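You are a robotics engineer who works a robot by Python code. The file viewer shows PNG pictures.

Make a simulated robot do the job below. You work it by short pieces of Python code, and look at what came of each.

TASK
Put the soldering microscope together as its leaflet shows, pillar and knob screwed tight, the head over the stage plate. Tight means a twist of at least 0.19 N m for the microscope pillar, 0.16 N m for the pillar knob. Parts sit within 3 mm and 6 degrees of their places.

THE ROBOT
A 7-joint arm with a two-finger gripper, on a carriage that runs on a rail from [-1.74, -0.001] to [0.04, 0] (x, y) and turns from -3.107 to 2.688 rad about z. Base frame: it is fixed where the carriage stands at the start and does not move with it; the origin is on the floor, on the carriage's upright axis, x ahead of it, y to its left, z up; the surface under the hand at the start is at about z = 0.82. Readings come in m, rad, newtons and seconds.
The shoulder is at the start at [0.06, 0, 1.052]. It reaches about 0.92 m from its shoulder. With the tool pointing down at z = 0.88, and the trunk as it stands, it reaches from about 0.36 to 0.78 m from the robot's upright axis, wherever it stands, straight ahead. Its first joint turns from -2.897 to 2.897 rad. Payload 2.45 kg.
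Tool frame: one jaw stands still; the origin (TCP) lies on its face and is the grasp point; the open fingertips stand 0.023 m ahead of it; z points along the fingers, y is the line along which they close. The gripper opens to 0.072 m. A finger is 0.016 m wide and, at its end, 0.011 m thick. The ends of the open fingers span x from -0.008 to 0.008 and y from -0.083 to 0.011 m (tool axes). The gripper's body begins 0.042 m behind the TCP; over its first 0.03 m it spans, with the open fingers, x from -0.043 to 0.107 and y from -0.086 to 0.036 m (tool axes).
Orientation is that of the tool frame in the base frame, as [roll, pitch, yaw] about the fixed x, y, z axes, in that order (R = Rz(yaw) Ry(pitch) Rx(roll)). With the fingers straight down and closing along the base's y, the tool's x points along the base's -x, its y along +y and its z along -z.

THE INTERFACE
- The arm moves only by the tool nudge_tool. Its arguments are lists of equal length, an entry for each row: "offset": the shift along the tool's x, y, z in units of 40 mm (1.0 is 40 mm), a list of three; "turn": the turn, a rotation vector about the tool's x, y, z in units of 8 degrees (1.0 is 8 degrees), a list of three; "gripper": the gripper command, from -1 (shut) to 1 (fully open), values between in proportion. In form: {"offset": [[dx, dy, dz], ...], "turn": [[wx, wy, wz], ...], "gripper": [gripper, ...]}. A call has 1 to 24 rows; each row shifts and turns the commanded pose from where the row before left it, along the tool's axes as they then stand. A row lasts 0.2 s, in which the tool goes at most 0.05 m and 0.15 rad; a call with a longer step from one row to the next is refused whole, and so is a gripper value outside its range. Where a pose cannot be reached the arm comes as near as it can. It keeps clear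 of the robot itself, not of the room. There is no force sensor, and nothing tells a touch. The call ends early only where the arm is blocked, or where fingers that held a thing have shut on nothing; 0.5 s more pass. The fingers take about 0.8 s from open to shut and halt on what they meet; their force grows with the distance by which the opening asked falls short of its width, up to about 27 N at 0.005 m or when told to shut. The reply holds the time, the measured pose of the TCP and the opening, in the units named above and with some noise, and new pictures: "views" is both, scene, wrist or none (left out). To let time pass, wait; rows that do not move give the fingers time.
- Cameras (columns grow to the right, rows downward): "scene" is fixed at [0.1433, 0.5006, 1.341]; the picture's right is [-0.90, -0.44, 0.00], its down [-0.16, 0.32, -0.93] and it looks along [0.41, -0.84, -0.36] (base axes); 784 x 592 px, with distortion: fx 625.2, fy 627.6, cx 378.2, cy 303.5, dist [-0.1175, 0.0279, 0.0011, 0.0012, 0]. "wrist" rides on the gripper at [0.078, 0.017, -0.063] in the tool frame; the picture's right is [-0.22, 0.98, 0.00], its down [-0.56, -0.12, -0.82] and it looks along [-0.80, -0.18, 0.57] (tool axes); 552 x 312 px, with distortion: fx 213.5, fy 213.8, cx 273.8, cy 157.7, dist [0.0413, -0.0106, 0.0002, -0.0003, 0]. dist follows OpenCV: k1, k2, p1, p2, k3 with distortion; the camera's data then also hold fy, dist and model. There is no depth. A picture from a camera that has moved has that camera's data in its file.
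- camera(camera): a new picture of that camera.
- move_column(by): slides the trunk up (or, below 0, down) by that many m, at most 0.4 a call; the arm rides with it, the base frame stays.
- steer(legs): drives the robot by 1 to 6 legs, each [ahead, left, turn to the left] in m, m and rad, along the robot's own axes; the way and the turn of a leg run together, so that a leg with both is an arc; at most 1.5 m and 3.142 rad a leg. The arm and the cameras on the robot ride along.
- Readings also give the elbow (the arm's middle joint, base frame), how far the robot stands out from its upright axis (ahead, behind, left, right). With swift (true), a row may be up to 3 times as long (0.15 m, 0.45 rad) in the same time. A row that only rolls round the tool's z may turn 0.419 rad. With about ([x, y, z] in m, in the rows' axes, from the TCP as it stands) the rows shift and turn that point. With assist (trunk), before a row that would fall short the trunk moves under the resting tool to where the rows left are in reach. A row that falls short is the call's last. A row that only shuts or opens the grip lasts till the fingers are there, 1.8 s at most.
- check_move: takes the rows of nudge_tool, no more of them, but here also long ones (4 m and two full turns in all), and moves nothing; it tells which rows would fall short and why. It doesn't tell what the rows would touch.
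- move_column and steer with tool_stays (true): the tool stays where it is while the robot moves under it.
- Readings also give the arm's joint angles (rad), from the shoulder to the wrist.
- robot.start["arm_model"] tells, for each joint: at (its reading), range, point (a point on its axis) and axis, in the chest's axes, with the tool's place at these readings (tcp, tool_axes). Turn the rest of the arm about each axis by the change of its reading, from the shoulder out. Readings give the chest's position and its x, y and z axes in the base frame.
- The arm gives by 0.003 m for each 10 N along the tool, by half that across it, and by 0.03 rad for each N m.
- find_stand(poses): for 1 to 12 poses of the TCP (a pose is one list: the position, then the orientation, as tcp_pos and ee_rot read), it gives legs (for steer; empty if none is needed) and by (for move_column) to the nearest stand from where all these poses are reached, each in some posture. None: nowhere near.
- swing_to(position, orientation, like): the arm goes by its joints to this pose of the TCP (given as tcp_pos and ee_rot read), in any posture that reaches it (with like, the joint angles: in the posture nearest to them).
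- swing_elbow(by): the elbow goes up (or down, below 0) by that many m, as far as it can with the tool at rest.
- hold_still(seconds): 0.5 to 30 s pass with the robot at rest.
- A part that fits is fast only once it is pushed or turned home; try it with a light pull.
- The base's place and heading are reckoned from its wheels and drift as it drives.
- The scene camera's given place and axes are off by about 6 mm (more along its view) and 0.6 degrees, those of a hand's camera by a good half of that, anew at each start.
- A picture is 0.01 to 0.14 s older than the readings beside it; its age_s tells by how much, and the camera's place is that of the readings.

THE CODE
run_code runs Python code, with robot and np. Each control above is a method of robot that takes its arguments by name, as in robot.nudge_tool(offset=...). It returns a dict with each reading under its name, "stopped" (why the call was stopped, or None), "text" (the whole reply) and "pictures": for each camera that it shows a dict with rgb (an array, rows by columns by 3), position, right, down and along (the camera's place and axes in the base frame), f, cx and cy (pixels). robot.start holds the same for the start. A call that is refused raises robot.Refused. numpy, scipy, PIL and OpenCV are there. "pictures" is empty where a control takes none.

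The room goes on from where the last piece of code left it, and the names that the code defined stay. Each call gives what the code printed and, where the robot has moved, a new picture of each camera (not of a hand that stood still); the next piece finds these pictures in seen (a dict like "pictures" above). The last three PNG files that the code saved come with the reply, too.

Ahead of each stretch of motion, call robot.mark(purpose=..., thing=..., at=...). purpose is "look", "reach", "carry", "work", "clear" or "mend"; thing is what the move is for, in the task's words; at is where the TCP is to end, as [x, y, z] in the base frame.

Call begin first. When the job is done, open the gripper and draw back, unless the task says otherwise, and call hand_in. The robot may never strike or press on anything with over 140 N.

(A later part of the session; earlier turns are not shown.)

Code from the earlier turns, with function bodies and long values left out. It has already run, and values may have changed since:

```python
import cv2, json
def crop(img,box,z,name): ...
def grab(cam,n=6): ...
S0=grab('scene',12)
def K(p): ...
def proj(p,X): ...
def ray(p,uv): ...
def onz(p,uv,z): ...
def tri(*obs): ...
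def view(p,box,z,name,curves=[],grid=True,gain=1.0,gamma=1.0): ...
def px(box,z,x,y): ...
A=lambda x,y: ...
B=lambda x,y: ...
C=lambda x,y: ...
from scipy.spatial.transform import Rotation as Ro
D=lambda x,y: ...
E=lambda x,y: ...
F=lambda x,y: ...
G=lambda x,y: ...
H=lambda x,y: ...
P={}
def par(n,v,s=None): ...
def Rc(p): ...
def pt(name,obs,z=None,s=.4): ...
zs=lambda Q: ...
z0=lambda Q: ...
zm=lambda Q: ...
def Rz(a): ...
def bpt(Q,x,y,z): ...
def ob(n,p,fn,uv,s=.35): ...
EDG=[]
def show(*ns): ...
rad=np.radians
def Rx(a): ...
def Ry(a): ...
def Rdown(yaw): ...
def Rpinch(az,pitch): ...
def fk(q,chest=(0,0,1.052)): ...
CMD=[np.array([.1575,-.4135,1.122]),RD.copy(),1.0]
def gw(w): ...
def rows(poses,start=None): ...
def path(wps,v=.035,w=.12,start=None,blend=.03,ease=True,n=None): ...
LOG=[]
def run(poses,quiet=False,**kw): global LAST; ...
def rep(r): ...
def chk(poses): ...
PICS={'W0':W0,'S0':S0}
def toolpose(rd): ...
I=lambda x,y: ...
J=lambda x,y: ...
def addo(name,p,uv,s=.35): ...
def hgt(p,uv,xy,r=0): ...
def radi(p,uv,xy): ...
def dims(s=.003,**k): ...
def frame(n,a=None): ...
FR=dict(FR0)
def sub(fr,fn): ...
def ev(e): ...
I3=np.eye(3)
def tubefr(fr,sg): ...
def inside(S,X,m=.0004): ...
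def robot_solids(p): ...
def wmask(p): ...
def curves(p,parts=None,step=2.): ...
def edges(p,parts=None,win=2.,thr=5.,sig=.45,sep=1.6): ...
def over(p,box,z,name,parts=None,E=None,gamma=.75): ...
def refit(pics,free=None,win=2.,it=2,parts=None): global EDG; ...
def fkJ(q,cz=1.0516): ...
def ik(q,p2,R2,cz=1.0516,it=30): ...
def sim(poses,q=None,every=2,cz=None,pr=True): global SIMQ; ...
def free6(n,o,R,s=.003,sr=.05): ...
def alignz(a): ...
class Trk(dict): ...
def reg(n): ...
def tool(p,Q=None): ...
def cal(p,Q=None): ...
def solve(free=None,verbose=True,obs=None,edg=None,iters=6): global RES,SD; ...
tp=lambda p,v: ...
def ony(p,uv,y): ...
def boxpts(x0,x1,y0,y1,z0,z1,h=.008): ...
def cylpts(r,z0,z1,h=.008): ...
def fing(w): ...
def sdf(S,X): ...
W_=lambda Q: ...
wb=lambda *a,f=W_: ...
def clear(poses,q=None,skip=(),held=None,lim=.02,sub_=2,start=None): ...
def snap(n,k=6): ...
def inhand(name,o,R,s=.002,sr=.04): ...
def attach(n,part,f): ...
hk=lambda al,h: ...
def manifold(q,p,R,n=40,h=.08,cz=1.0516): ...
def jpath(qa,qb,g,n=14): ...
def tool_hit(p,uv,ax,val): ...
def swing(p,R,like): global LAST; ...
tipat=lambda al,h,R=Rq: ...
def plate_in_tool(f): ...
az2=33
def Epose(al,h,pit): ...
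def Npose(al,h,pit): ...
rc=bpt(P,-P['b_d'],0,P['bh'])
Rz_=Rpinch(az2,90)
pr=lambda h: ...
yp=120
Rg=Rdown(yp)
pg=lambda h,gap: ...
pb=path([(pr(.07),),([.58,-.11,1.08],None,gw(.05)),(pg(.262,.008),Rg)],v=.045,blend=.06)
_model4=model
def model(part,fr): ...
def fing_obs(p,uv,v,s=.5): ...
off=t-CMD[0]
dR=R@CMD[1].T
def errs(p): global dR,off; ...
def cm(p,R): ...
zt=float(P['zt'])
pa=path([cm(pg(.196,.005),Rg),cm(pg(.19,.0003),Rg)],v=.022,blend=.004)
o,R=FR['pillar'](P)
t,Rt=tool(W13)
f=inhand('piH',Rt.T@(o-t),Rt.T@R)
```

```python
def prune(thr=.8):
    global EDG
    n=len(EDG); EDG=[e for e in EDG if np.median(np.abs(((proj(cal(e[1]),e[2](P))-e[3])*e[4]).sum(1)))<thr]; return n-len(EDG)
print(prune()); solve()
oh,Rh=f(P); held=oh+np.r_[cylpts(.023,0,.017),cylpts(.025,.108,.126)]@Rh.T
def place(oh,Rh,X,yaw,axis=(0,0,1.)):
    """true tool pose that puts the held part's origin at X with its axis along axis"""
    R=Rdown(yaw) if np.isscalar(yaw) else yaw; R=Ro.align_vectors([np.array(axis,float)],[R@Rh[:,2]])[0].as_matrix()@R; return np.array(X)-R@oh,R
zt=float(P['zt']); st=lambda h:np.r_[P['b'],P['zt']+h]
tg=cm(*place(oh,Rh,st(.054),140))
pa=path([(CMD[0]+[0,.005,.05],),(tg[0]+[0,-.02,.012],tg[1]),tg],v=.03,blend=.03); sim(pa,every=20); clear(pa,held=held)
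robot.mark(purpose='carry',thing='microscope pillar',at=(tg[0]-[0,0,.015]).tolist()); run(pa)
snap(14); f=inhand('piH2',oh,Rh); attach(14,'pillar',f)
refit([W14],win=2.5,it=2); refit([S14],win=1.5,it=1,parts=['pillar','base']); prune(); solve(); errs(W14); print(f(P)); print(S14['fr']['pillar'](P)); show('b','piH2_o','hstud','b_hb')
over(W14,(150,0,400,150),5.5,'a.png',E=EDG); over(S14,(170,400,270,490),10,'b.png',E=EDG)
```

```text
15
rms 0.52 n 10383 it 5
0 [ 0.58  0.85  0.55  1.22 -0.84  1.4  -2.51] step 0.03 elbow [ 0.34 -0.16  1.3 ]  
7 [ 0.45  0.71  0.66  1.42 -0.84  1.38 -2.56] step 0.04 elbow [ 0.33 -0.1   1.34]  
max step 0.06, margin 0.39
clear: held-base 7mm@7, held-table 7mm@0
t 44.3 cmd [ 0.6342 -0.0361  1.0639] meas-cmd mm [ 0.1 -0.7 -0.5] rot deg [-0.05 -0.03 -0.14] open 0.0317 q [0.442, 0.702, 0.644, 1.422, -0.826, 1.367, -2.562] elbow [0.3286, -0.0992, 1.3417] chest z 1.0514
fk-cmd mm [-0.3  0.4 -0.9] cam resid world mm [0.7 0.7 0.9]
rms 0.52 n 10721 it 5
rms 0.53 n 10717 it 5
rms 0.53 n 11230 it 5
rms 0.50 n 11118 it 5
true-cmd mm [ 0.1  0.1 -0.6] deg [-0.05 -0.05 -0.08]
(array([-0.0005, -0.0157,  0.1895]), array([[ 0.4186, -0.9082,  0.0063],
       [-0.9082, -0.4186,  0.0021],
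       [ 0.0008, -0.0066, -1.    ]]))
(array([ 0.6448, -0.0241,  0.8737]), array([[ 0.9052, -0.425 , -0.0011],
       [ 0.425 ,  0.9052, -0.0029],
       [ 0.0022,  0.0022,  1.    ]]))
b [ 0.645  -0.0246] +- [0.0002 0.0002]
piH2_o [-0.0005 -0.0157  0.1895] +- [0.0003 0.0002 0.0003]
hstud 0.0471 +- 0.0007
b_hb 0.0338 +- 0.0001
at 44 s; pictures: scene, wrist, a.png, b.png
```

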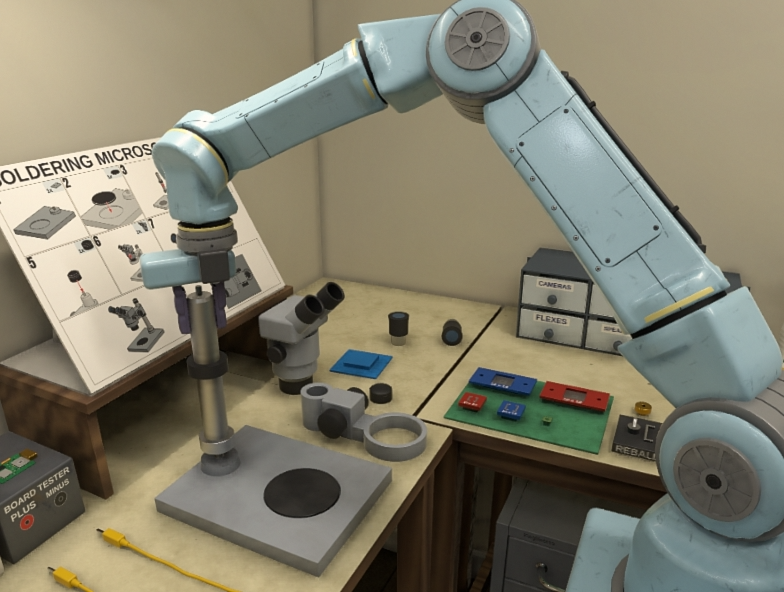

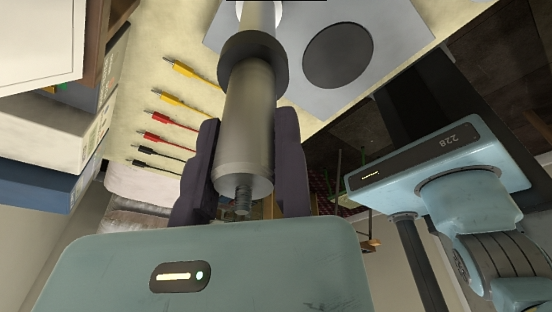

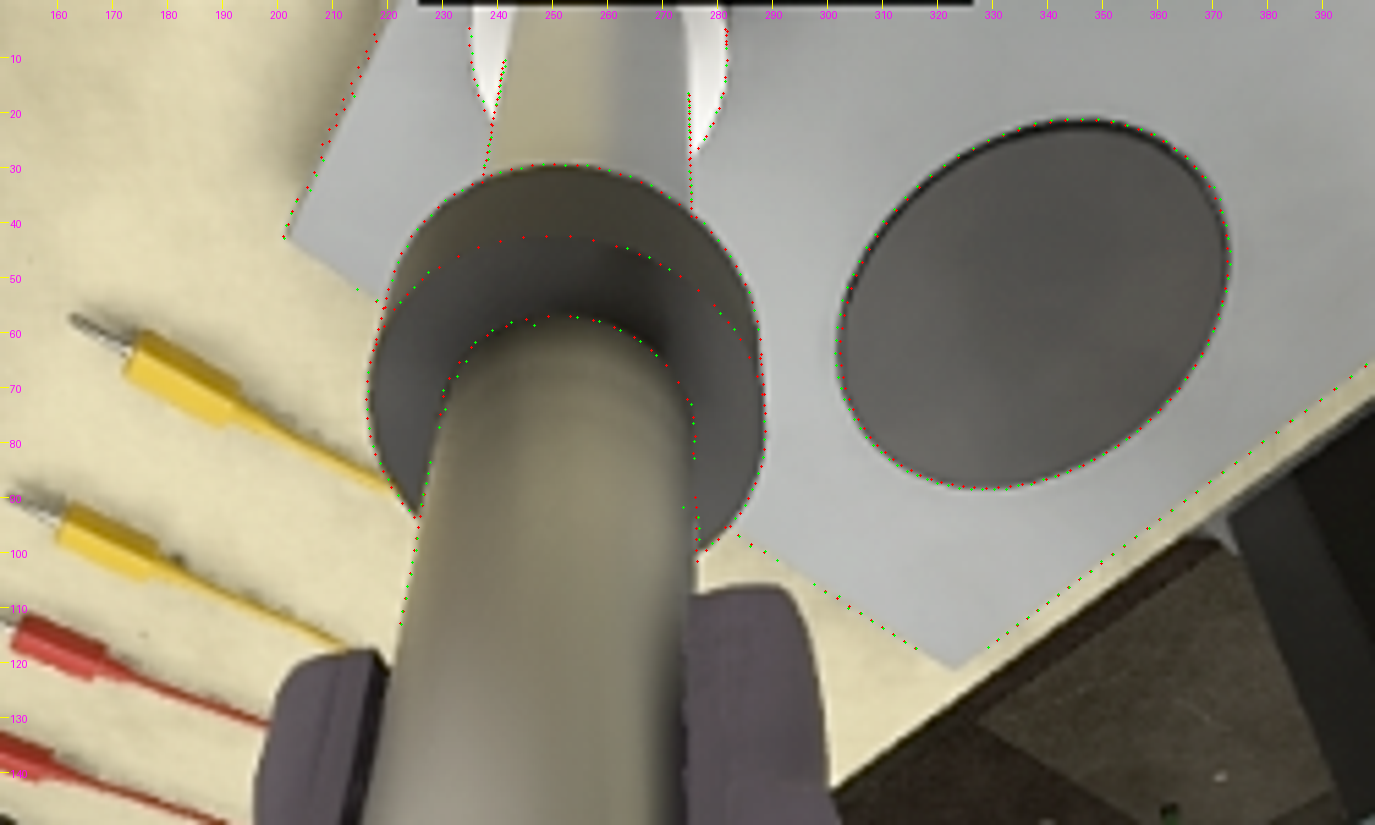

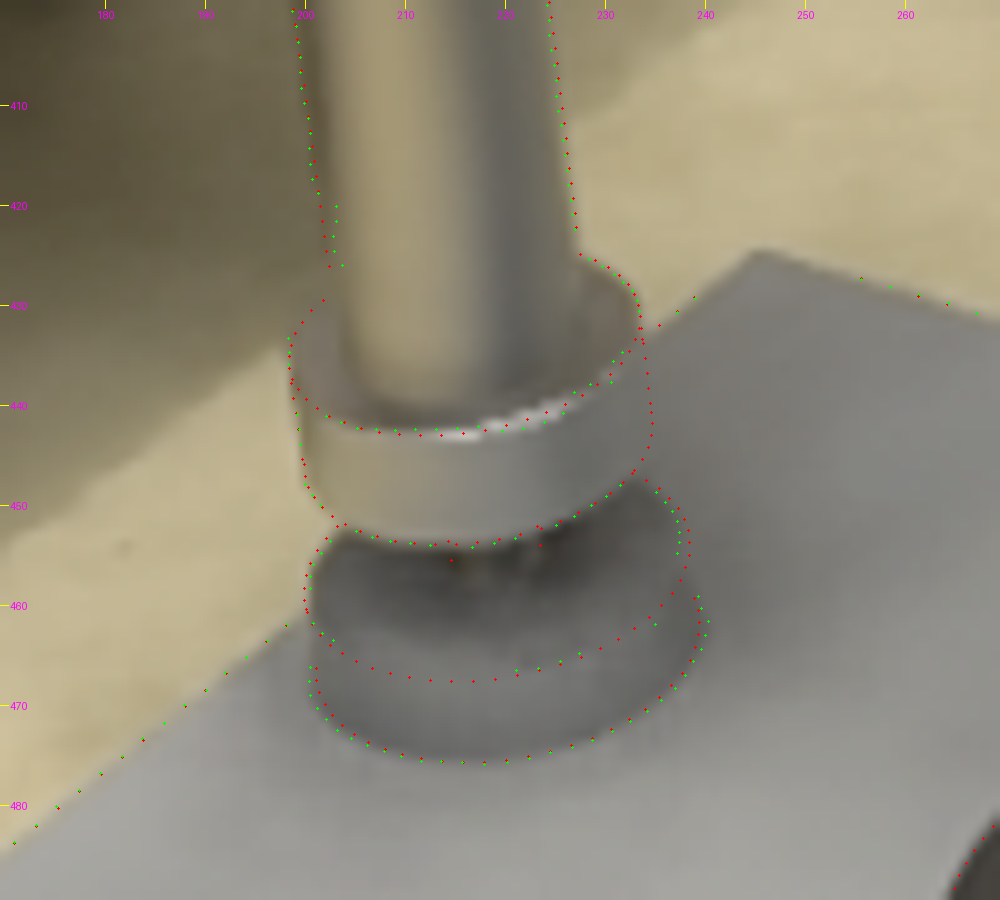

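```python
oh,Rh=f(P); Rh=alignz([0.003,.001,-1])
def quick(n,part,f0,free_extra=(),base=False,parts=None):
    """fit only this picture pair's tool pose and the held part"""
    global EDG
    o,R=f0(P); nm='%sH%s'%(part,n); f=inhand(nm,o,R); attach(n,part,f); s,w=PICS['S%s'%n],PICS['W%s'%n]
    fr=['T%s'%n,nm+'_o',nm+'_a',*free_extra]
    for win in (3,2,1.5):
        E=edges(w,parts,win)+edges(s,[part]+(['base'] if base else []),min(win,2)); solve(fr,False,obs=[],edg=E)
    global EQ; EQ=E; errs(w); o,R=f(P); X,RX=w['fr'][part](P); print(part,'in hand',(o*1000).round(1),R[:,2].round(3),'world',X,RX[:,2].round(3)); return f
pa=path([cm(*place(oh,Rh,st(.049),140)),cm(*place(oh,Rh,st(.040),140))],v=.004,blend=.001)
run(pa); snap(15); f=quick(15,'pillar',f); print('foot above boss',W15['fr']['pillar'](P)[0]-st(P['b_hb']))
over(S15,(170,400,270,490),10,'b.png',E=EQ)
```

```text
t 45.6 cmd [ 0.6349 -0.0366  1.0504] meas-cmd mm [-0.1  1.5  0.1] rot deg [-0.05 -0.19  0.1 ] open 0.0317 q [0.438, 0.717, 0.639, 1.435, -0.827, 1.337, -2.552] elbow [0.3316, -0.1006, 1.337] chest z 1.0515
fk-cmd mm [-0.1  1.8  0.3] cam resid world mm [-0.2 -0.7  0.5]
true-cmd mm [0.  0.7 0.6] deg [-0.15 -0.2   0.31]
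pillar in hand [ -0.4 -15.5 189.5] [ 0.006  0.001 -1.   ] world [ 0.6453 -0.0246  0.8614] [-0.    -0.001  1.   ]
foot above boss [0.0003 0.     0.0074]
at 46 s; pictures: scene, wrist, b.png
```

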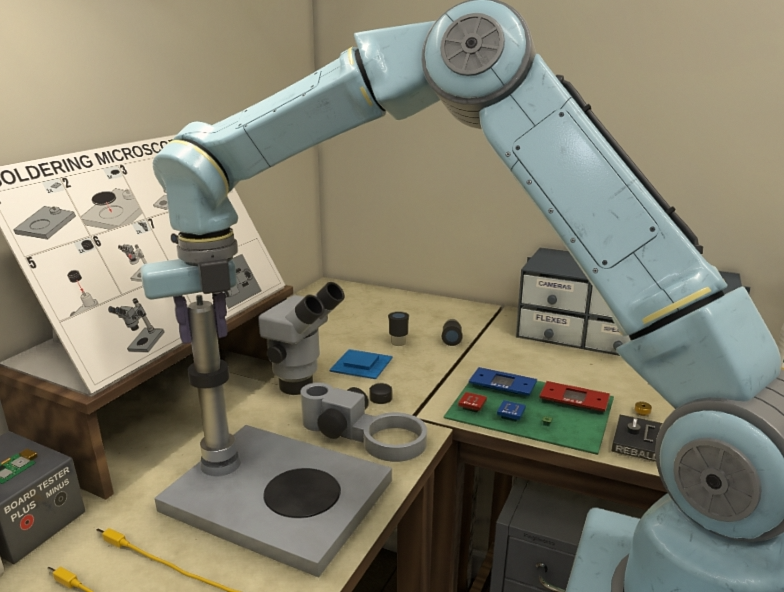

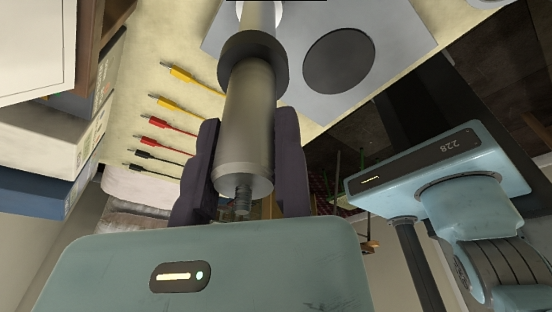

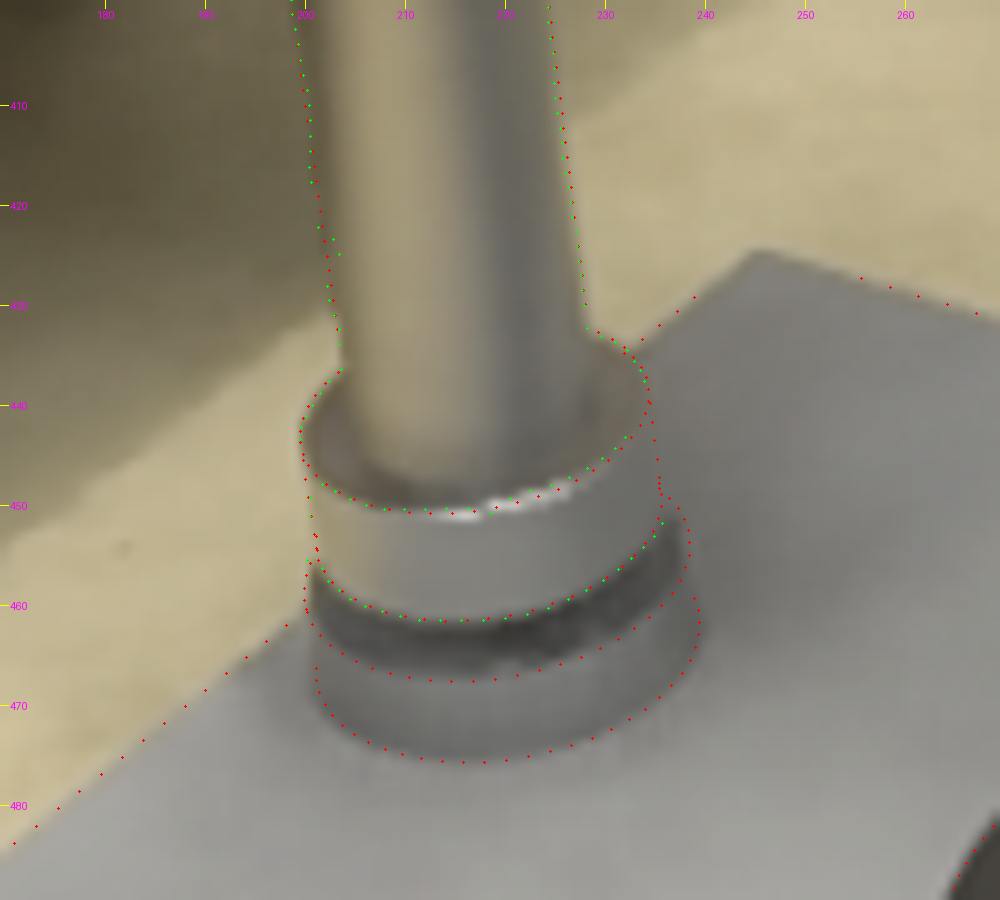

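```python
robot.mark(purpose='work',thing='microscope pillar',at=(CMD[0]-[0,0,.007]).tolist())
run([(CMD[0]-[0,0,.002],CMD[1],-1),(CMD[0]-[0,0,.0035],CMD[1],-1)]); snap(16); f=quick(16,'pillar',f); print('foot above boss',W16['fr']['pillar'](P)[0]-st(P['b_hb'])); print(LAST['text'])
```

```text
t 46.3 cmd [ 0.6349 -0.0366  1.0469] meas-cmd mm [-0.2  1.5  3.5] rot deg [-0.05 -0.19  0.1 ] open 0.0317 q [0.438, 0.719, 0.639, 1.433, -0.827, 1.337, -2.552] elbow [0.3331, -0.1028, 1.3363] chest z 1.0516
fk-cmd mm [0.1 1.6 3.4] cam resid world mm [-0.4 -0.4  1. ]
true-cmd mm [0.1 0.6 4. ] deg [-0.13 -0.19  0.29]
pillar in hand [ -0.4 -15.5 189.6] [ 0.006  0.001 -1.   ] world [ 0.6454 -0.0247  0.8614] [ 0.    -0.001  1.   ]
foot above boss [ 0.0004 -0.0001  0.0073]
clock: 46.3
tcp_pos: [0.6347, -0.0351, 1.0504]
ee_rot: [-3.141, -0.005, -0.695]
opening: 0.0317
joint angles: [0.438, 0.719, 0.639, 1.433, -0.827, 1.337, -2.552]
elbow: [0.3331, -0.1028, 1.3363]
joints allow a turn about the tool's z of: [6.283, -0.524]
trunk travel left (down, up): [-0.535, 0.055]
robot x, y, heading: [0.002, 0.0025, 0.003]
stands out: [0.708, 1.95, 0.219, 0.219]
chest position: [-0.0003, 0.0011, 1.0516]
chest axes: [[1.0, 0.0, 0.0003], [0.0, 1.0, 0.0], [-0.0003, 0.0, 1.0]]
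at 46 s; pictures: scene, wrist
```

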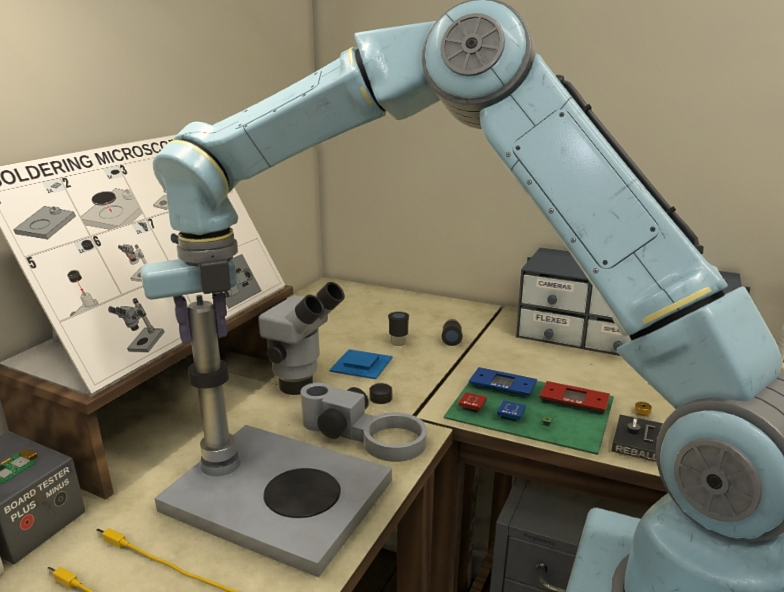

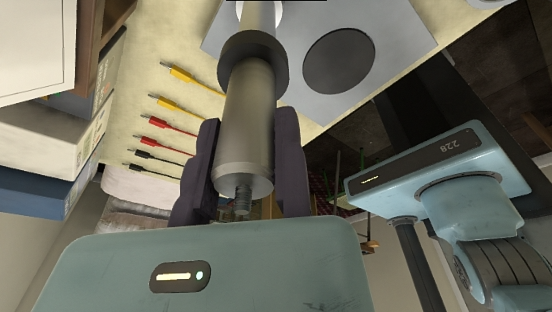

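```python
def rollposes(ab,angs,dzs,gs):
    p,R=CMD[0].copy(),CMD[1].copy(); out=[]; ab=np.array(ab)
    for a,dz,g in zip(angs,dzs,gs):
        c=p+R@ab+R@[0,0,dz]; R=R@Rz(a); p=c-R@ab; out.append((p,R,g))
    return out
def roll(ab,ang,dz=0.,g=None,step=.36,dry=False,ease=True):
    global LAST
    n=int(np.ceil(abs(ang)/step+(1 if ease else 0))); w=np.ones(n)
    if ease and n>2: w[0]=w[-1]=.5
    w/=w.sum(); gs=[CMD[2] if g is None else g]*n; ps=rollposes(ab,ang*w,dz*w,gs); sim(ps,every=100)
    if dry: return ps
    r=robot.nudge_tool(offset=[[0,0,float(dz*x/.04)] for x in w],turn=[[0,0,float(ang*x/rad(8))] for x in w],gripper=gs,about=list(map(float,ab)))
    CMD[:]=list(ps[-1]); LAST=r; LOG.append((list(CMD),r)); rep(r)
    if r['stopped'] or 'short' in r['text']: print('!!',r['text'])
    return r
print(CMD[1][:,2], CMD[1].T@(st(.23)-CMD[0]))
ab=np.array([.0003,-.0155,0]); ps=roll(ab,5.6,dry=True); clear(ps,held=held,skip=['base'])
r=roll(ab,np.pi,0.); snap(17); f=quick(17,'pillar',f); print('foot above boss',W17['fr']['pillar'](P)[0]-st(P['b_hb']))
```

```text
[ 0.0008 -0.0019 -1.    ] [ 0.0001 -0.0157 -0.0033]
0 [ 0.42  0.71  0.61  1.45 -0.8   1.32 -2.38] step 0.17 elbow [ 0.33 -0.1   1.34]  
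16 [-0.33  0.76 -0.7   1.39  0.11  1.38  2.33] step 0.14 elbow [0.35 0.07 1.32]  
max step 0.33, margin 0.62
clear: 
0 [ 0.42  0.71  0.61  1.45 -0.8   1.32 -2.38] step 0.17 elbow [ 0.33 -0.1   1.34]  
9 [-0.01  0.69 -0.05  1.35 -0.33  1.3   0.29] step 0.15 elbow [ 0.35 -0.    1.34]  
max step 0.33, margin 0.62
Traceback (most recent call last):
  File "code43", line 19, in <module>
    r=roll(ab,np.pi,0.); snap(17); f=quick(17,'pillar',f); print('foot above boss',W17['fr']['pillar'](P)[0]-st(P['b_hb']))
  File "code43", line 13, in roll
    r=robot.nudge_tool(offset=[[0,0,float(dz*x/.04)] for x in w],turn=[[0,0,float(ang*x/rad(8))] for x in w],gripper=gs,about=list(map(float,ab)))
Refused: row 1 steps farther than a row can; nothing moved
at 46 s; pictures: scene, wrist
```

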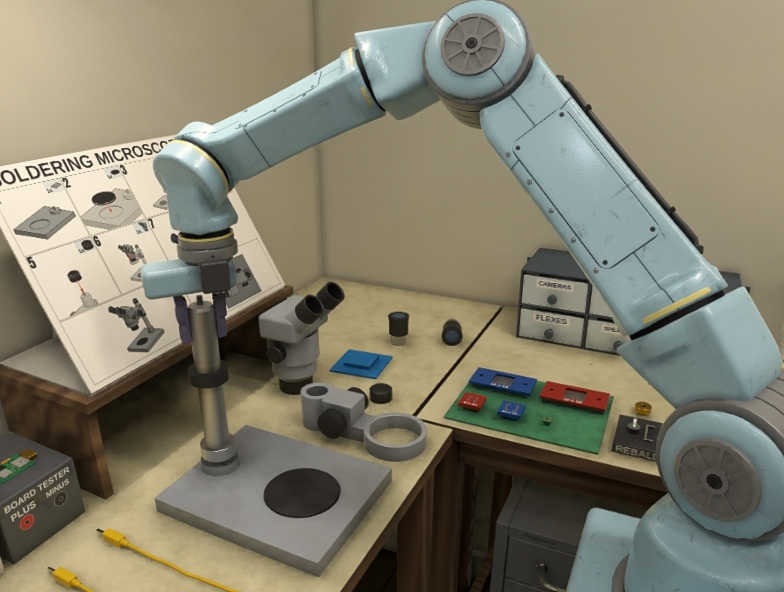

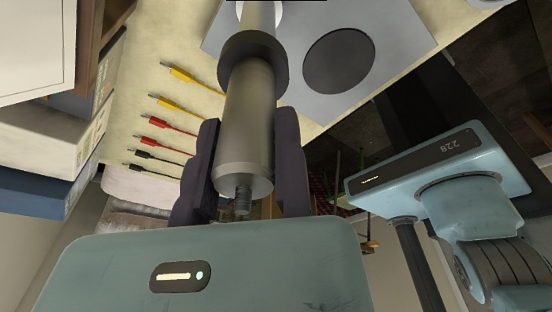

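```python
r=roll(ab,np.pi,0.,step=.145); snap(17); f=quick(17,'pillar',f); print('foot above boss',W17['fr']['pillar'](P)[0]-st(P['b_hb']))
```

```text
0 [ 0.43  0.72  0.62  1.44 -0.81  1.33 -2.48] step 0.07 elbow [ 0.33 -0.1   1.34]  
22 [-0.01  0.69 -0.05  1.35 -0.33  1.3   0.29] step 0.06 elbow [0.35 0.   1.34]  
max step 0.14, margin 0.52
t 51.2 cmd [ 0.6552 -0.0132  1.0469] meas-cmd mm [1.2 0.2 4. ] rot deg [0.07 0.15 0.24] open 0.0317 q [0.0, 0.693, -0.038, 1.333, -0.342, 1.319, 0.279] elbow [0.3479, -0.0027, 1.3385] chest z 1.0519
fk-cmd mm [0.9 0.8 3.3] cam resid world mm [ 0.8 -0.6 -0.6]
true-cmd mm [ 0.7 -0.1  3.5] deg [0.1  0.17 0.53]
pillar in hand [  0.7 -15.2 190. ] [-0.002 -0.002 -1.   ] world [ 0.6453 -0.0246  0.8604] [ 0.003 -0.003  1.   ]
foot above boss [0.0003 0.     0.0063]
at 51 s; pictures: scene, wrist
```

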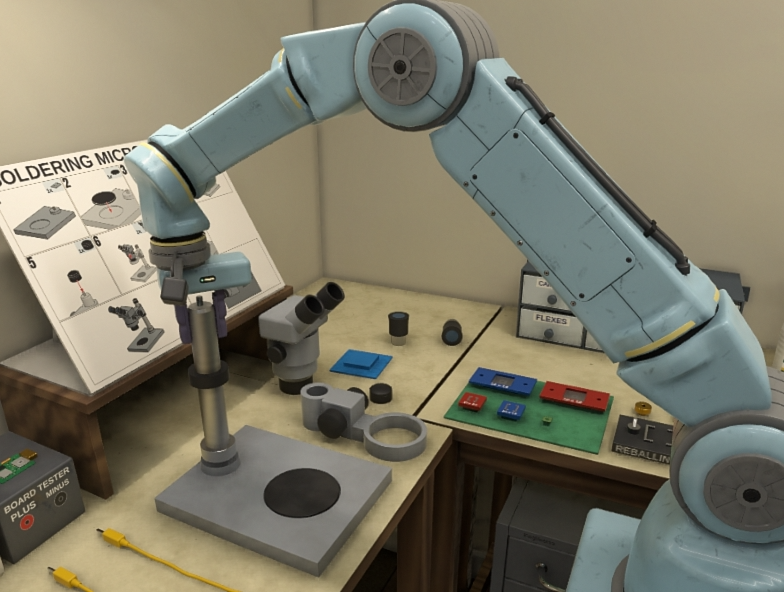

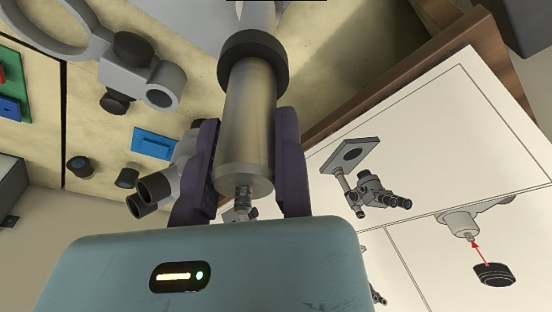

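```python
def shift(pa_,pb_,box):
    a=cv2.cvtColor(pa_['rgb'],cv2.COLOR_RGB2GRAY).astype(np.float32); b=cv2.cvtColor(pb_['rgb'],cv2.COLOR_RGB2GRAY).astype(np.float32)
    M=np.array([[1,0,box[0]],[0,1,box[1]]],np.float32); cc,M=cv2.findTransformECC(a[box[1]:box[3],box[0]:box[2]],b,M,cv2.MOTION_TRANSLATION,(3,100,1e-6),None,1); return (M[:,2]-box[:2]).round(2),round(cc,3)
def pil_z(p):
    par('pz',.005); q=dict(p); q['fr']=dict(p['fr']); q['fr']['pillar']=lambda Q:(np.r_[Q['b'],Q['zt']+Q['b_hb']+Q['pz']],I3); P['pz']=np.array(PZ[0])
    for w in (2,1.5): solve(['pz'],False,obs=[],edg=edges(q,['pillar'],w))
    PZ[0]=float(P['pz']); return round(PZ[0]*1000,2)
PZ=[.007]; print([pil_z(p) for p in (S15,S16,S17)])
r=roll(ab,2.97,0.0005,step=.145); snap(18); f=quick(18,'pillar',f); print('foot above boss',W18['fr']['pillar'](P)[0]-st(P['b_hb']),pil_z(S18))
basechk=lambda p:print('base corners px',shift(S0,p,(300,545,335,585)),shift(S0,p,(148,485,175,520)))
basechk(S18)
view(W17,(320,90,552,312),6,'a.png')
```

```text
[7.56, 7.52, 6.65]
0 [-0.01  0.69 -0.06  1.34 -0.33  1.3   0.35] step 0.07 elbow [0.35 0.   1.34]  
21 [-0.41  0.79 -0.84  1.43  0.21  1.41  2.75] step 0.06 elbow [0.35 0.1  1.32]  
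max step 0.12, margin 0.25
t 55.9 cmd [ 0.637  -0.0382  1.0464] meas-cmd mm [-0.8 -1.1  2.3] rot deg [-0.01 -0.08  0.07] open 0.0317 q [-0.407, 0.789, -0.841, 1.422, 0.201, 1.417, 2.754] elbow [0.3504, 0.0924, 1.3193] chest z 1.0521
fk-cmd mm [0.5 1.  3.5] cam resid world mm [-0.  -0.1 -1. ]
true-cmd mm [0.1 0.2 2.9] deg [ 0.11 -0.06  0.21]
pillar in hand [  0.6 -15.3 189.8] [ 0. -0. -1.] world [ 0.6456 -0.0249  0.8596] [-0.002  0.     1.   ]
foot above boss [ 0.0006 -0.0003  0.0056] 5.81
base corners px (array([-0.09,  0.2 ]), 0.983) (array([ 0.11, -0.07]), 0.987)
at 56 s; pictures: scene, wrist, a.png
```

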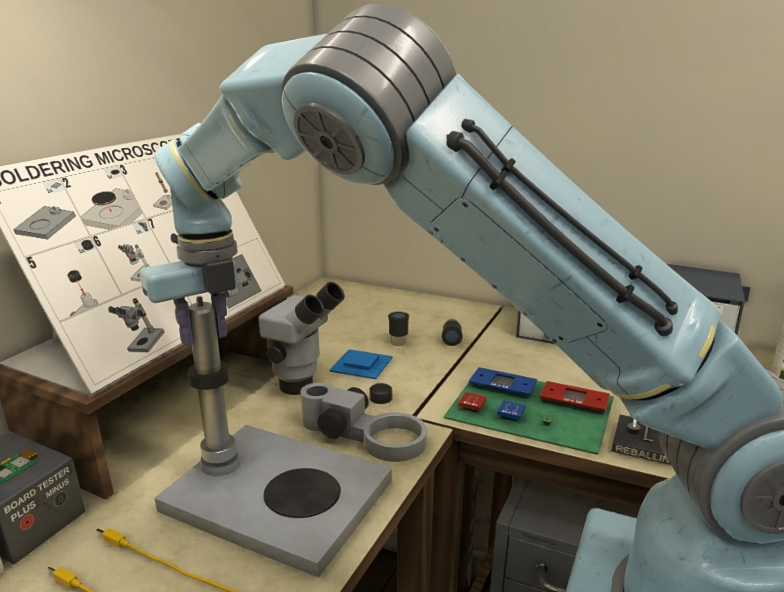

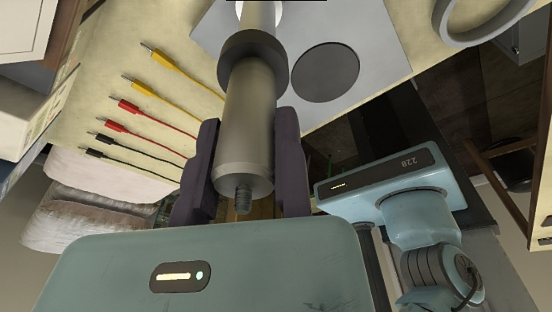

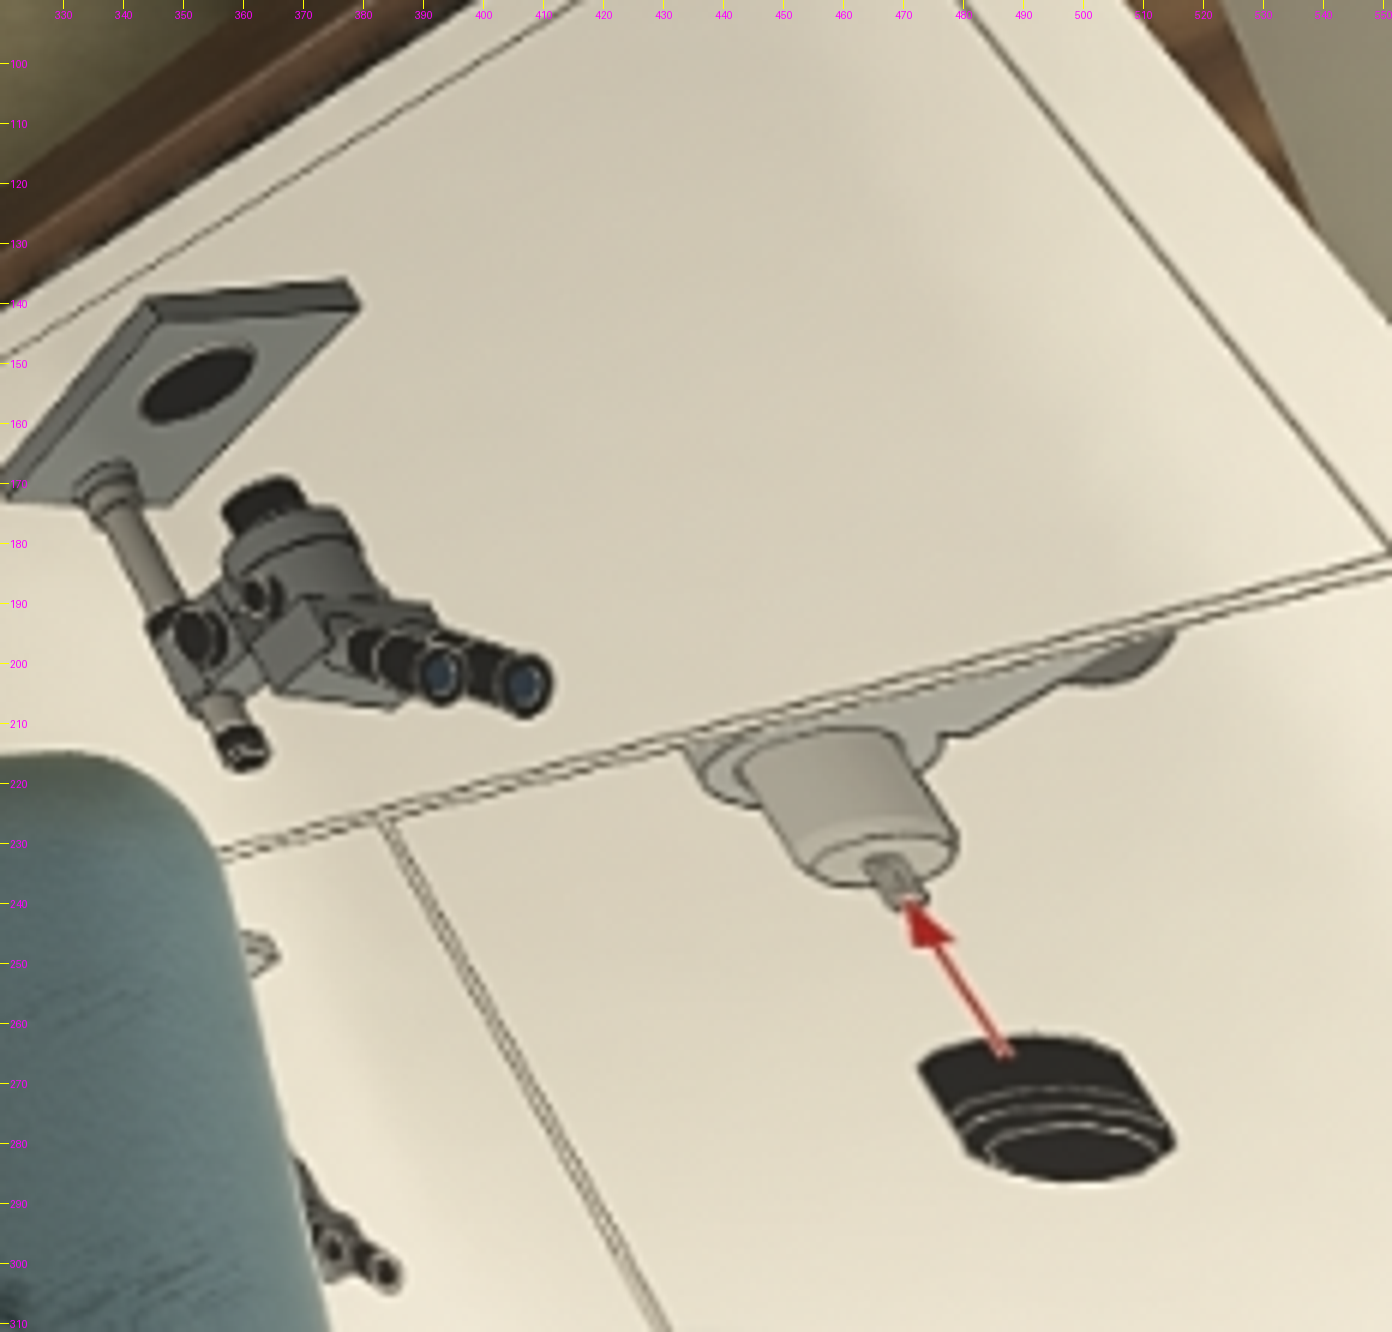

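```python
YAW=[140-np.degrees(np.pi+2.97)]
def rewind(axis_xy,z_grip,back,ab,w_obj,side,g=-1.,rise=.006,z_free=None,dry=False,held_skip=()):
    """open, step aside, roll back about the TCP, step in and grip again; one call"""
    p0,R0=CMD[0].copy(),CMD[1].copy(); y1=YAW[0]+back; R1=Rdown(y1); p1=np.r_[axis_xy,z_grip]-R1@ab
    zf=z_grip if z_free is None else z_free
    ps=[(np.r_[p0[:2],zf],R0,CMD[2]),(np.r_[p0[:2],zf],R0,1.)]; pm=np.r_[(p0+R0@[0,side,0])[:2],zf+rise]; ps.append((pm,R0,1.))
    n=int(np.ceil(rad(back)/.41+1)); w=np.ones(n); w[0]=w[-1]=.5; a=np.cumsum(w)/w.sum()*rad(back)
    ps+=[(pm,R0@Rz(-x),1.) for x in a]
    ps+=[(p1+R1@[0,.006,0],R1,gw(w_obj+.024)),(p1,R1,gw(w_obj+.012)),(p1,R1,g)]
    print(len(ps)); sim(ps,every=100); clear(ps[2:-2],start=ps[2],sub_=3,skip=held_skip)
    if dry: return
    rr=rows(ps)
    for i in range(len(ps)):
        if np.abs(rr['offset'][i]).max()<1e-9: rr['offset'][i]=[0,0,0]; rr['turn'][i][:2]=[0,0]
        if abs(rr['turn'][i][2])<1e-9 and np.abs(rr['turn'][i]).max()<1e-9: rr['turn'][i]=[0,0,0]
    global LAST
    r=robot.nudge_tool(**rr); CMD[:]=list(ps[-1]); LAST=r; LOG.append((list(CMD),r)); YAW[0]=y1; rep(r)
    if r['stopped'] or 'short' in r['text']: print('!!',r['text'])
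    return r
def setpillar(h): FR['pillar']=lambda Q,h=h:(np.r_[Q['b'],Q['zt']+Q['b_hb']+h],I3)
setpillar(.0056); ab=np.array([.0004,-.0154,0]); axy=P['b']+[.0001,-.0002]
rewind(axy,st(P['b_hb']+.0056+.19)[2],365,ab,.032,.027,dry=True)
```

```text
23
0 [-0.41  0.79 -0.84  1.42  0.2   1.42  2.76] step 0.00 elbow [0.35 0.1  1.32]  
22 [ 0.47  0.74  0.69  1.42 -0.88  1.37 -2.79] step 0.00 elbow [ 0.34 -0.11  1.33]  
max step 0.36, margin 0.18
clear: fing-pillar 6mm@18, body-pillar 10mm@18
at 56 s; pictures: none, as the robot has not moved
```

```python
def okr(r): return not(r['stopped'] or 'short' in r['text'])
def turn(ab,ang,dz,g=None):
    r=roll(ab,ang,dz,g,step=.147); YAW[0]-=np.degrees(ang); return r
r=rewind(axy,st(P['b_hb']+.0056+.19)[2],365,ab,.032,.027); snap(19,3); print(pil_z(S19)); basechk(S19)
if okr(r) and abs(r['opening']-.0317)<.001:
    r=turn(ab,3.18,.0018)
    if okr(r): r=turn(ab,3.18,.0009)
    snap(20); PZ[0]-=.00175; print(pil_z(S20)); basechk(S20); f=quick(20,'pillar',f)
```

```text
23
0 [-0.41  0.79 -0.84  1.42  0.2   1.42  2.76] step 0.00 elbow [0.35 0.1  1.32]  
22 [ 0.47  0.74  0.69  1.42 -0.88  1.37 -2.79] step 0.00 elbow [ 0.34 -0.11  1.33]  
max step 0.36, margin 0.18
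clear: fing-pillar 6mm@18, body-pillar 10mm@18
t 61.6 cmd [ 0.6382 -0.0386  1.0497] meas-cmd mm [ 0.5 -0.3 -0.8] rot deg [ 0.01 -0.07  0.07] open 0.0317 q [0.464, 0.742, 0.688, 1.421, -0.874, 1.361, -2.794] elbow [0.334, -0.1095, 1.331] chest z 1.0538
fk-cmd mm [-1.   0.6  1. ] cam resid world mm [-0.5 -0.3 -2. ]
5.8
base corners px (array([-0.08, -0.13]), 0.998) (array([ 0.11, -0.06]), 0.992)
0 [ 0.46  0.74  0.68  1.43 -0.86  1.35 -2.72] step 0.07 elbow [ 0.34 -0.11  1.33]  
22 [ 0.03  0.69  0.01  1.36 -0.37  1.29  0.1 ] step 0.06 elbow [ 0.35 -0.01  1.34]  
max step 0.14, margin 0.28
t 66.5 cmd [ 0.6525 -0.0113  1.0479] meas-cmd mm [ 0.4 -0.4  1.3] rot deg [0.11 0.14 0.35] open 0.0317 q [0.03, 0.686, 0.019, 1.349, -0.377, 1.306, 0.098] elbow [0.3495, -0.0086, 1.3417] chest z 1.0517
0 [ 0.02  0.69 -0.    1.35 -0.36  1.3   0.17] step 0.07 elbow [ 0.35 -0.01  1.34]  
22 [-0.41  0.79 -0.84  1.43  0.2   1.41  2.75] step 0.06 elbow [0.35 0.09 1.32]  
max step 0.12, margin 0.25
t 71.3 cmd [ 0.6372 -0.038   1.047 ] meas-cmd mm [-1.4  1.4  1. ] rot deg [-0.03 -0.12  0.35] open 0.0317 q [-0.405, 0.789, -0.838, 1.424, 0.199, 1.412, 2.744] elbow [0.3508, 0.0969, 1.3185] chest z 1.0514
fk-cmd mm [-0.3 -0.8  1.2] cam resid world mm [ 0.   1.2 -0.8]
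4.1
base corners px (array([-0.08,  0.2 ]), 0.983) (array([ 0.15, -0.05]), 0.987)
true-cmd mm [-0.2  0.2  1.1] deg [-0.09 -0.1   0.5 ]
pillar in hand [  0.8 -15.6 190.2] [ 0.002  0.001 -1.   ] world [ 0.6455 -0.0249  0.8578] [-0. -0.  1.]
at 71 s; pictures: scene, wrist
```

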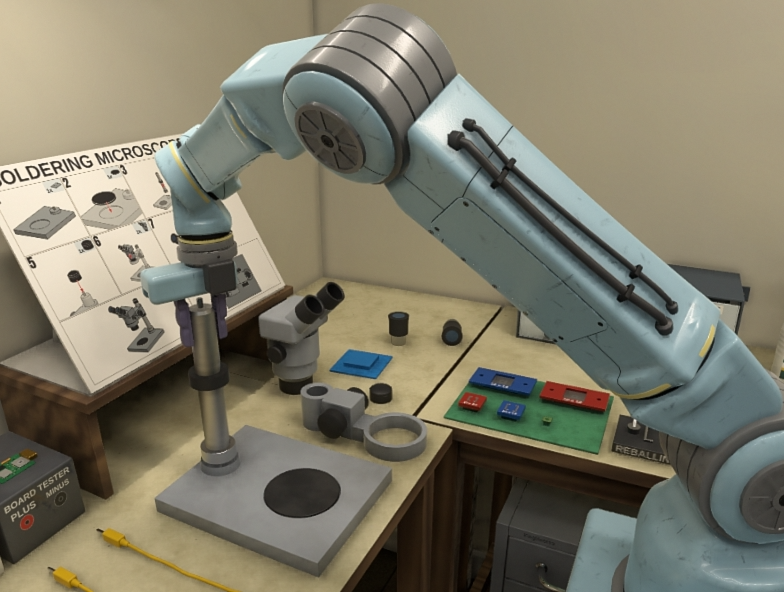

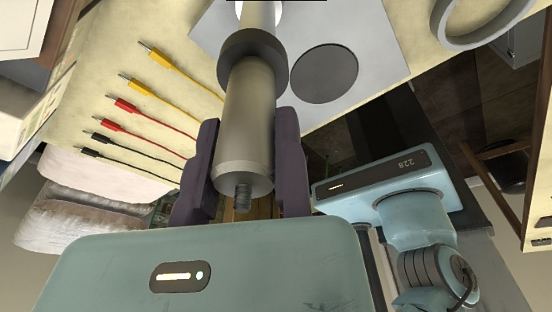

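```python
setpillar(.0039)
r=rewind(axy,st(P['b_hb']+.0039+.19)[2],364.4,ab,.032,.027)
if okr(r) and abs(r['opening']-.0317)<.001:
    r=turn(ab,3.18,.0018)
    if okr(r): r=turn(ab,3.18,.0009)
    snap(21); PZ[0]-=.00175; print(pil_z(S21)); basechk(S21); f=quick(21,'pillar',f)
view(S21,(170,400,270,490),10,'b.png')
```

```text
23
0 [-0.41  0.79 -0.84  1.42  0.2   1.41  2.75] step 0.00 elbow [0.35 0.09 1.32]  
22 [ 0.47  0.75  0.7   1.42 -0.88  1.36 -2.79] step 0.00 elbow [ 0.34 -0.11  1.33]  
max step 0.36, margin 0.18
clear: fing-pillar 6mm@18, body-pillar 10mm@18
t 77.1 cmd [ 0.6382 -0.0386  1.048 ] meas-cmd mm [ 1.1 -0.1  1.3] rot deg [-0.1  -0.14  0.07] open 0.0317 q [0.457, 0.74, 0.677, 1.419, -0.869, 1.356, -2.798] elbow [0.3361, -0.1067, 1.3322] chest z 1.0538
0 [ 0.45  0.74  0.67  1.43 -0.85  1.34 -2.72] step 0.07 elbow [ 0.34 -0.11  1.33]  
22 [ 0.02  0.69 -0.    1.36 -0.36  1.29  0.1 ] step 0.06 elbow [ 0.35 -0.01  1.34]  
max step 0.14, margin 0.28
t 82.1 cmd [ 0.6525 -0.0113  1.0462] meas-cmd mm [1.  0.8 1.6] rot deg [ 0.08  0.09 -0.05] open 0.0317 q [0.023, 0.688, 0.005, 1.351, -0.367, 1.304, 0.098] elbow [0.3436, -0.0059, 1.343] chest z 1.0539
0 [ 0.01  0.69 -0.01  1.36 -0.35  1.29  0.17] step 0.07 elbow [ 0.35 -0.    1.34]  
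22 [-0.41  0.8  -0.85  1.43  0.22  1.41  2.74] step 0.06 elbow [0.35 0.1  1.32]  
max step 0.12, margin 0.26
t 87.0 cmd [ 0.6372 -0.038   1.0453] meas-cmd mm [ 1.3 -0.8  1.5] rot deg [-0.09 -0.08  0.06] open 0.0317 q [-0.414, 0.796, -0.853, 1.428, 0.213, 1.412, 2.738] elbow [0.353, 0.0961, 1.3211] chest z 1.0537
fk-cmd mm [ 0.5 -0.2  3.4] cam resid world mm [-0.2  0.7 -1.9]
2.27
base corners px (array([-0.07,  0.18]), 0.983) (array([ 0.15, -0.07]), 0.988)
true-cmd mm [ 0.5 -0.3  1.9] deg [-0.05 -0.14  0.19]
pillar in hand [ -0.  -15.4 191.2] [ 0.003  0.    -1.   ] world [ 0.6457 -0.025   0.8559] [-0.    -0.001  1.   ]
at 87 s; pictures: scene, wrist, b.png
```

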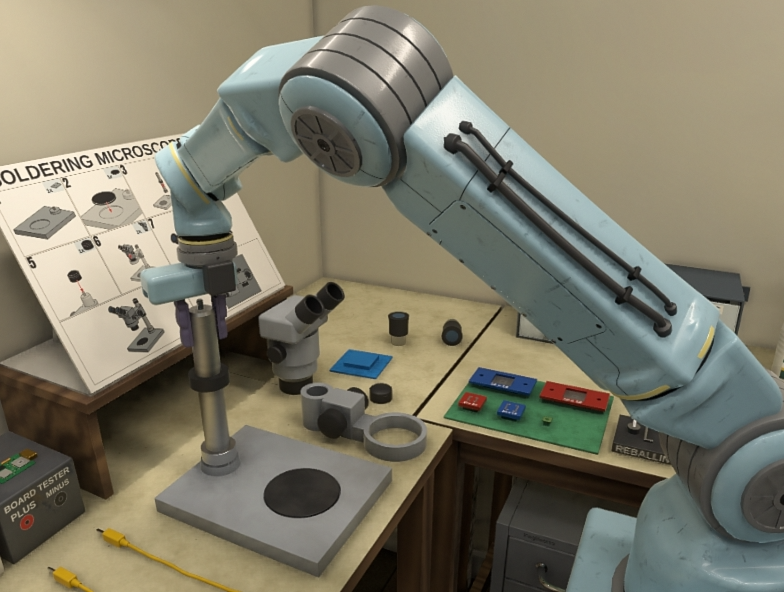

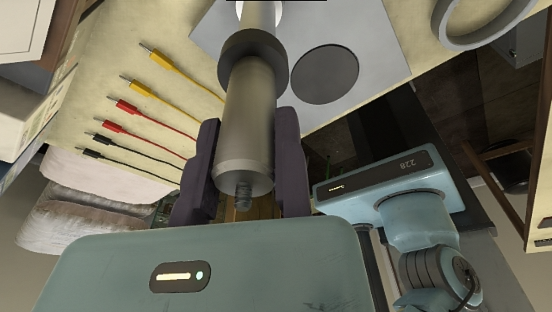

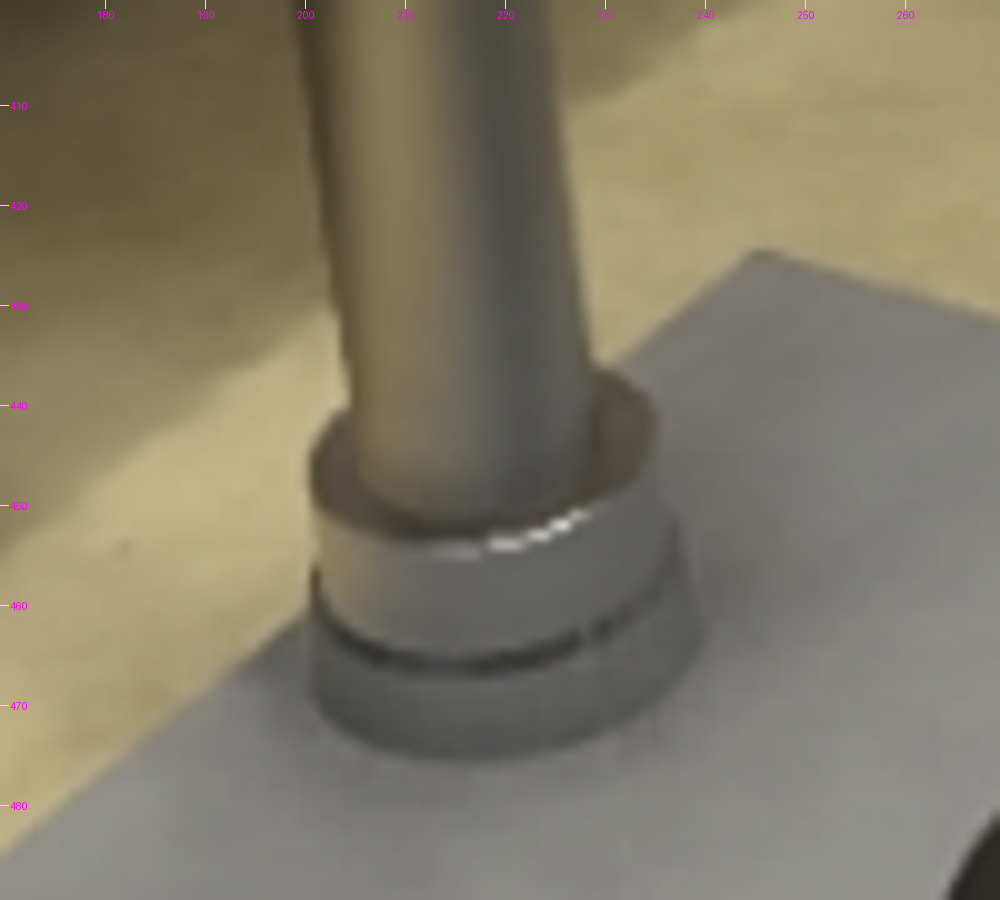

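```python
def give(r):
    Rm=Ro.from_euler('xyz',r['ee_rot']).as_matrix(); Rf=fk(r['joint angles'])[1]
    return [round(float(np.degrees(Ro.from_matrix(R@CMD[1].T).as_rotvec()[2])),2) for R in (Rm,Rf)]
def bmove():
    p=grab('scene',2)
    try: return np.abs(shift(S0,p,(300,545,335,585))[0]).max()
    except Exception: return 99
setpillar(.0021)
r=rewind(axy,st(P['b_hb']+.0021+.19)[2],364.4,ab,.032,.027,g=gw(.029)); print('give',give(r),r['opening'])
if okr(r):
    for ang,dz in [(3.18,.0015),(1.3,.0004)]:
        r=turn(ab,ang,dz); gv=give(r); bm=bmove(); print('give',gv,'base',bm)
        if not okr(r) or bm>.8 or np.mean(gv)>.6: break
snap(22); PZ[0]-=.0012; print(pil_z(S22)); basechk(S22); f=quick(22,'pillar',f)
view(S22,(170,400,270,490),10,'b.png')
```

```text
23
0 [-0.41  0.8  -0.85  1.43  0.22  1.41  2.74] step 0.00 elbow [0.35 0.1  1.32]  
22 [ 0.47  0.75  0.69  1.43 -0.88  1.35 -2.78] step 0.00 elbow [ 0.34 -0.11  1.33]  
max step 0.36, margin 0.19
clear: fing-pillar 6mm@18, body-pillar 10mm@18
t 92.8 cmd [ 0.6382 -0.0386  1.0462] meas-cmd mm [ 0.7 -0.4  1.3] rot deg [-0.11 -0.33  0.3 ] open 0.0317 q [0.459, 0.74, 0.675, 1.426, -0.864, 1.347, -2.798] elbow [0.3374, -0.1091, 1.3279] chest z 1.0538
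give [0.3, 0.3] 0.0317
0 [ 0.45  0.74  0.66  1.43 -0.85  1.34 -2.72] step 0.08 elbow [ 0.34 -0.11  1.33]  
22 [ 0.01  0.69 -0.01  1.37 -0.35  1.28  0.1 ] step 0.06 elbow [ 0.35 -0.    1.34]  
max step 0.14, margin 0.28
t 97.7 cmd [ 0.6525 -0.0113  1.0447] meas-cmd mm [ 0.6 -0.2  1.8] rot deg [-0.06 -0.04  0.06] open 0.0317 q [0.016, 0.688, -0.005, 1.353, -0.358, 1.297, 0.091] elbow [0.3483, -0.0057, 1.3429] chest z 1.052
give [0.06, 0.15] base 0.05
0 [ 0.01  0.69 -0.02  1.36 -0.34  1.29  0.16] step 0.07 elbow [ 0.35 -0.    1.34]  
9 [-0.14  0.73 -0.33  1.32 -0.13  1.33  1.19] step 0.06 elbow [0.36 0.03 1.33]  
max step 0.12, margin 1.21
t 100.0 cmd [ 0.6601 -0.0284  1.0443] meas-cmd mm [ 0.1 -0.8  2.1] rot deg [0.12 0.01 0.18] open 0.0317 q [-0.143, 0.73, -0.342, 1.316, -0.129, 1.342, 1.175] elbow [0.3556, 0.0301, 1.329] chest z 1.052
give [0.18, 0.12] base 0.12
fk-cmd mm [-0.2 -0.6  2.1] cam resid world mm [ 1.2  1.1 -1.5]
1.12
base corners px (array([-0.11,  0.13]), 0.976) (array([ 0.01, -0.14]), 0.989)
true-cmd mm [ 0.3 -0.8  1.9] deg [0.09 0.01 0.36]
pillar in hand [  0.9 -15.1 191.4] [ 0.001 -0.001 -1.   ] world [ 0.6457 -0.025   0.8548] [-0.001  0.     1.   ]
at 100 s; pictures: scene, wrist, b.png
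```

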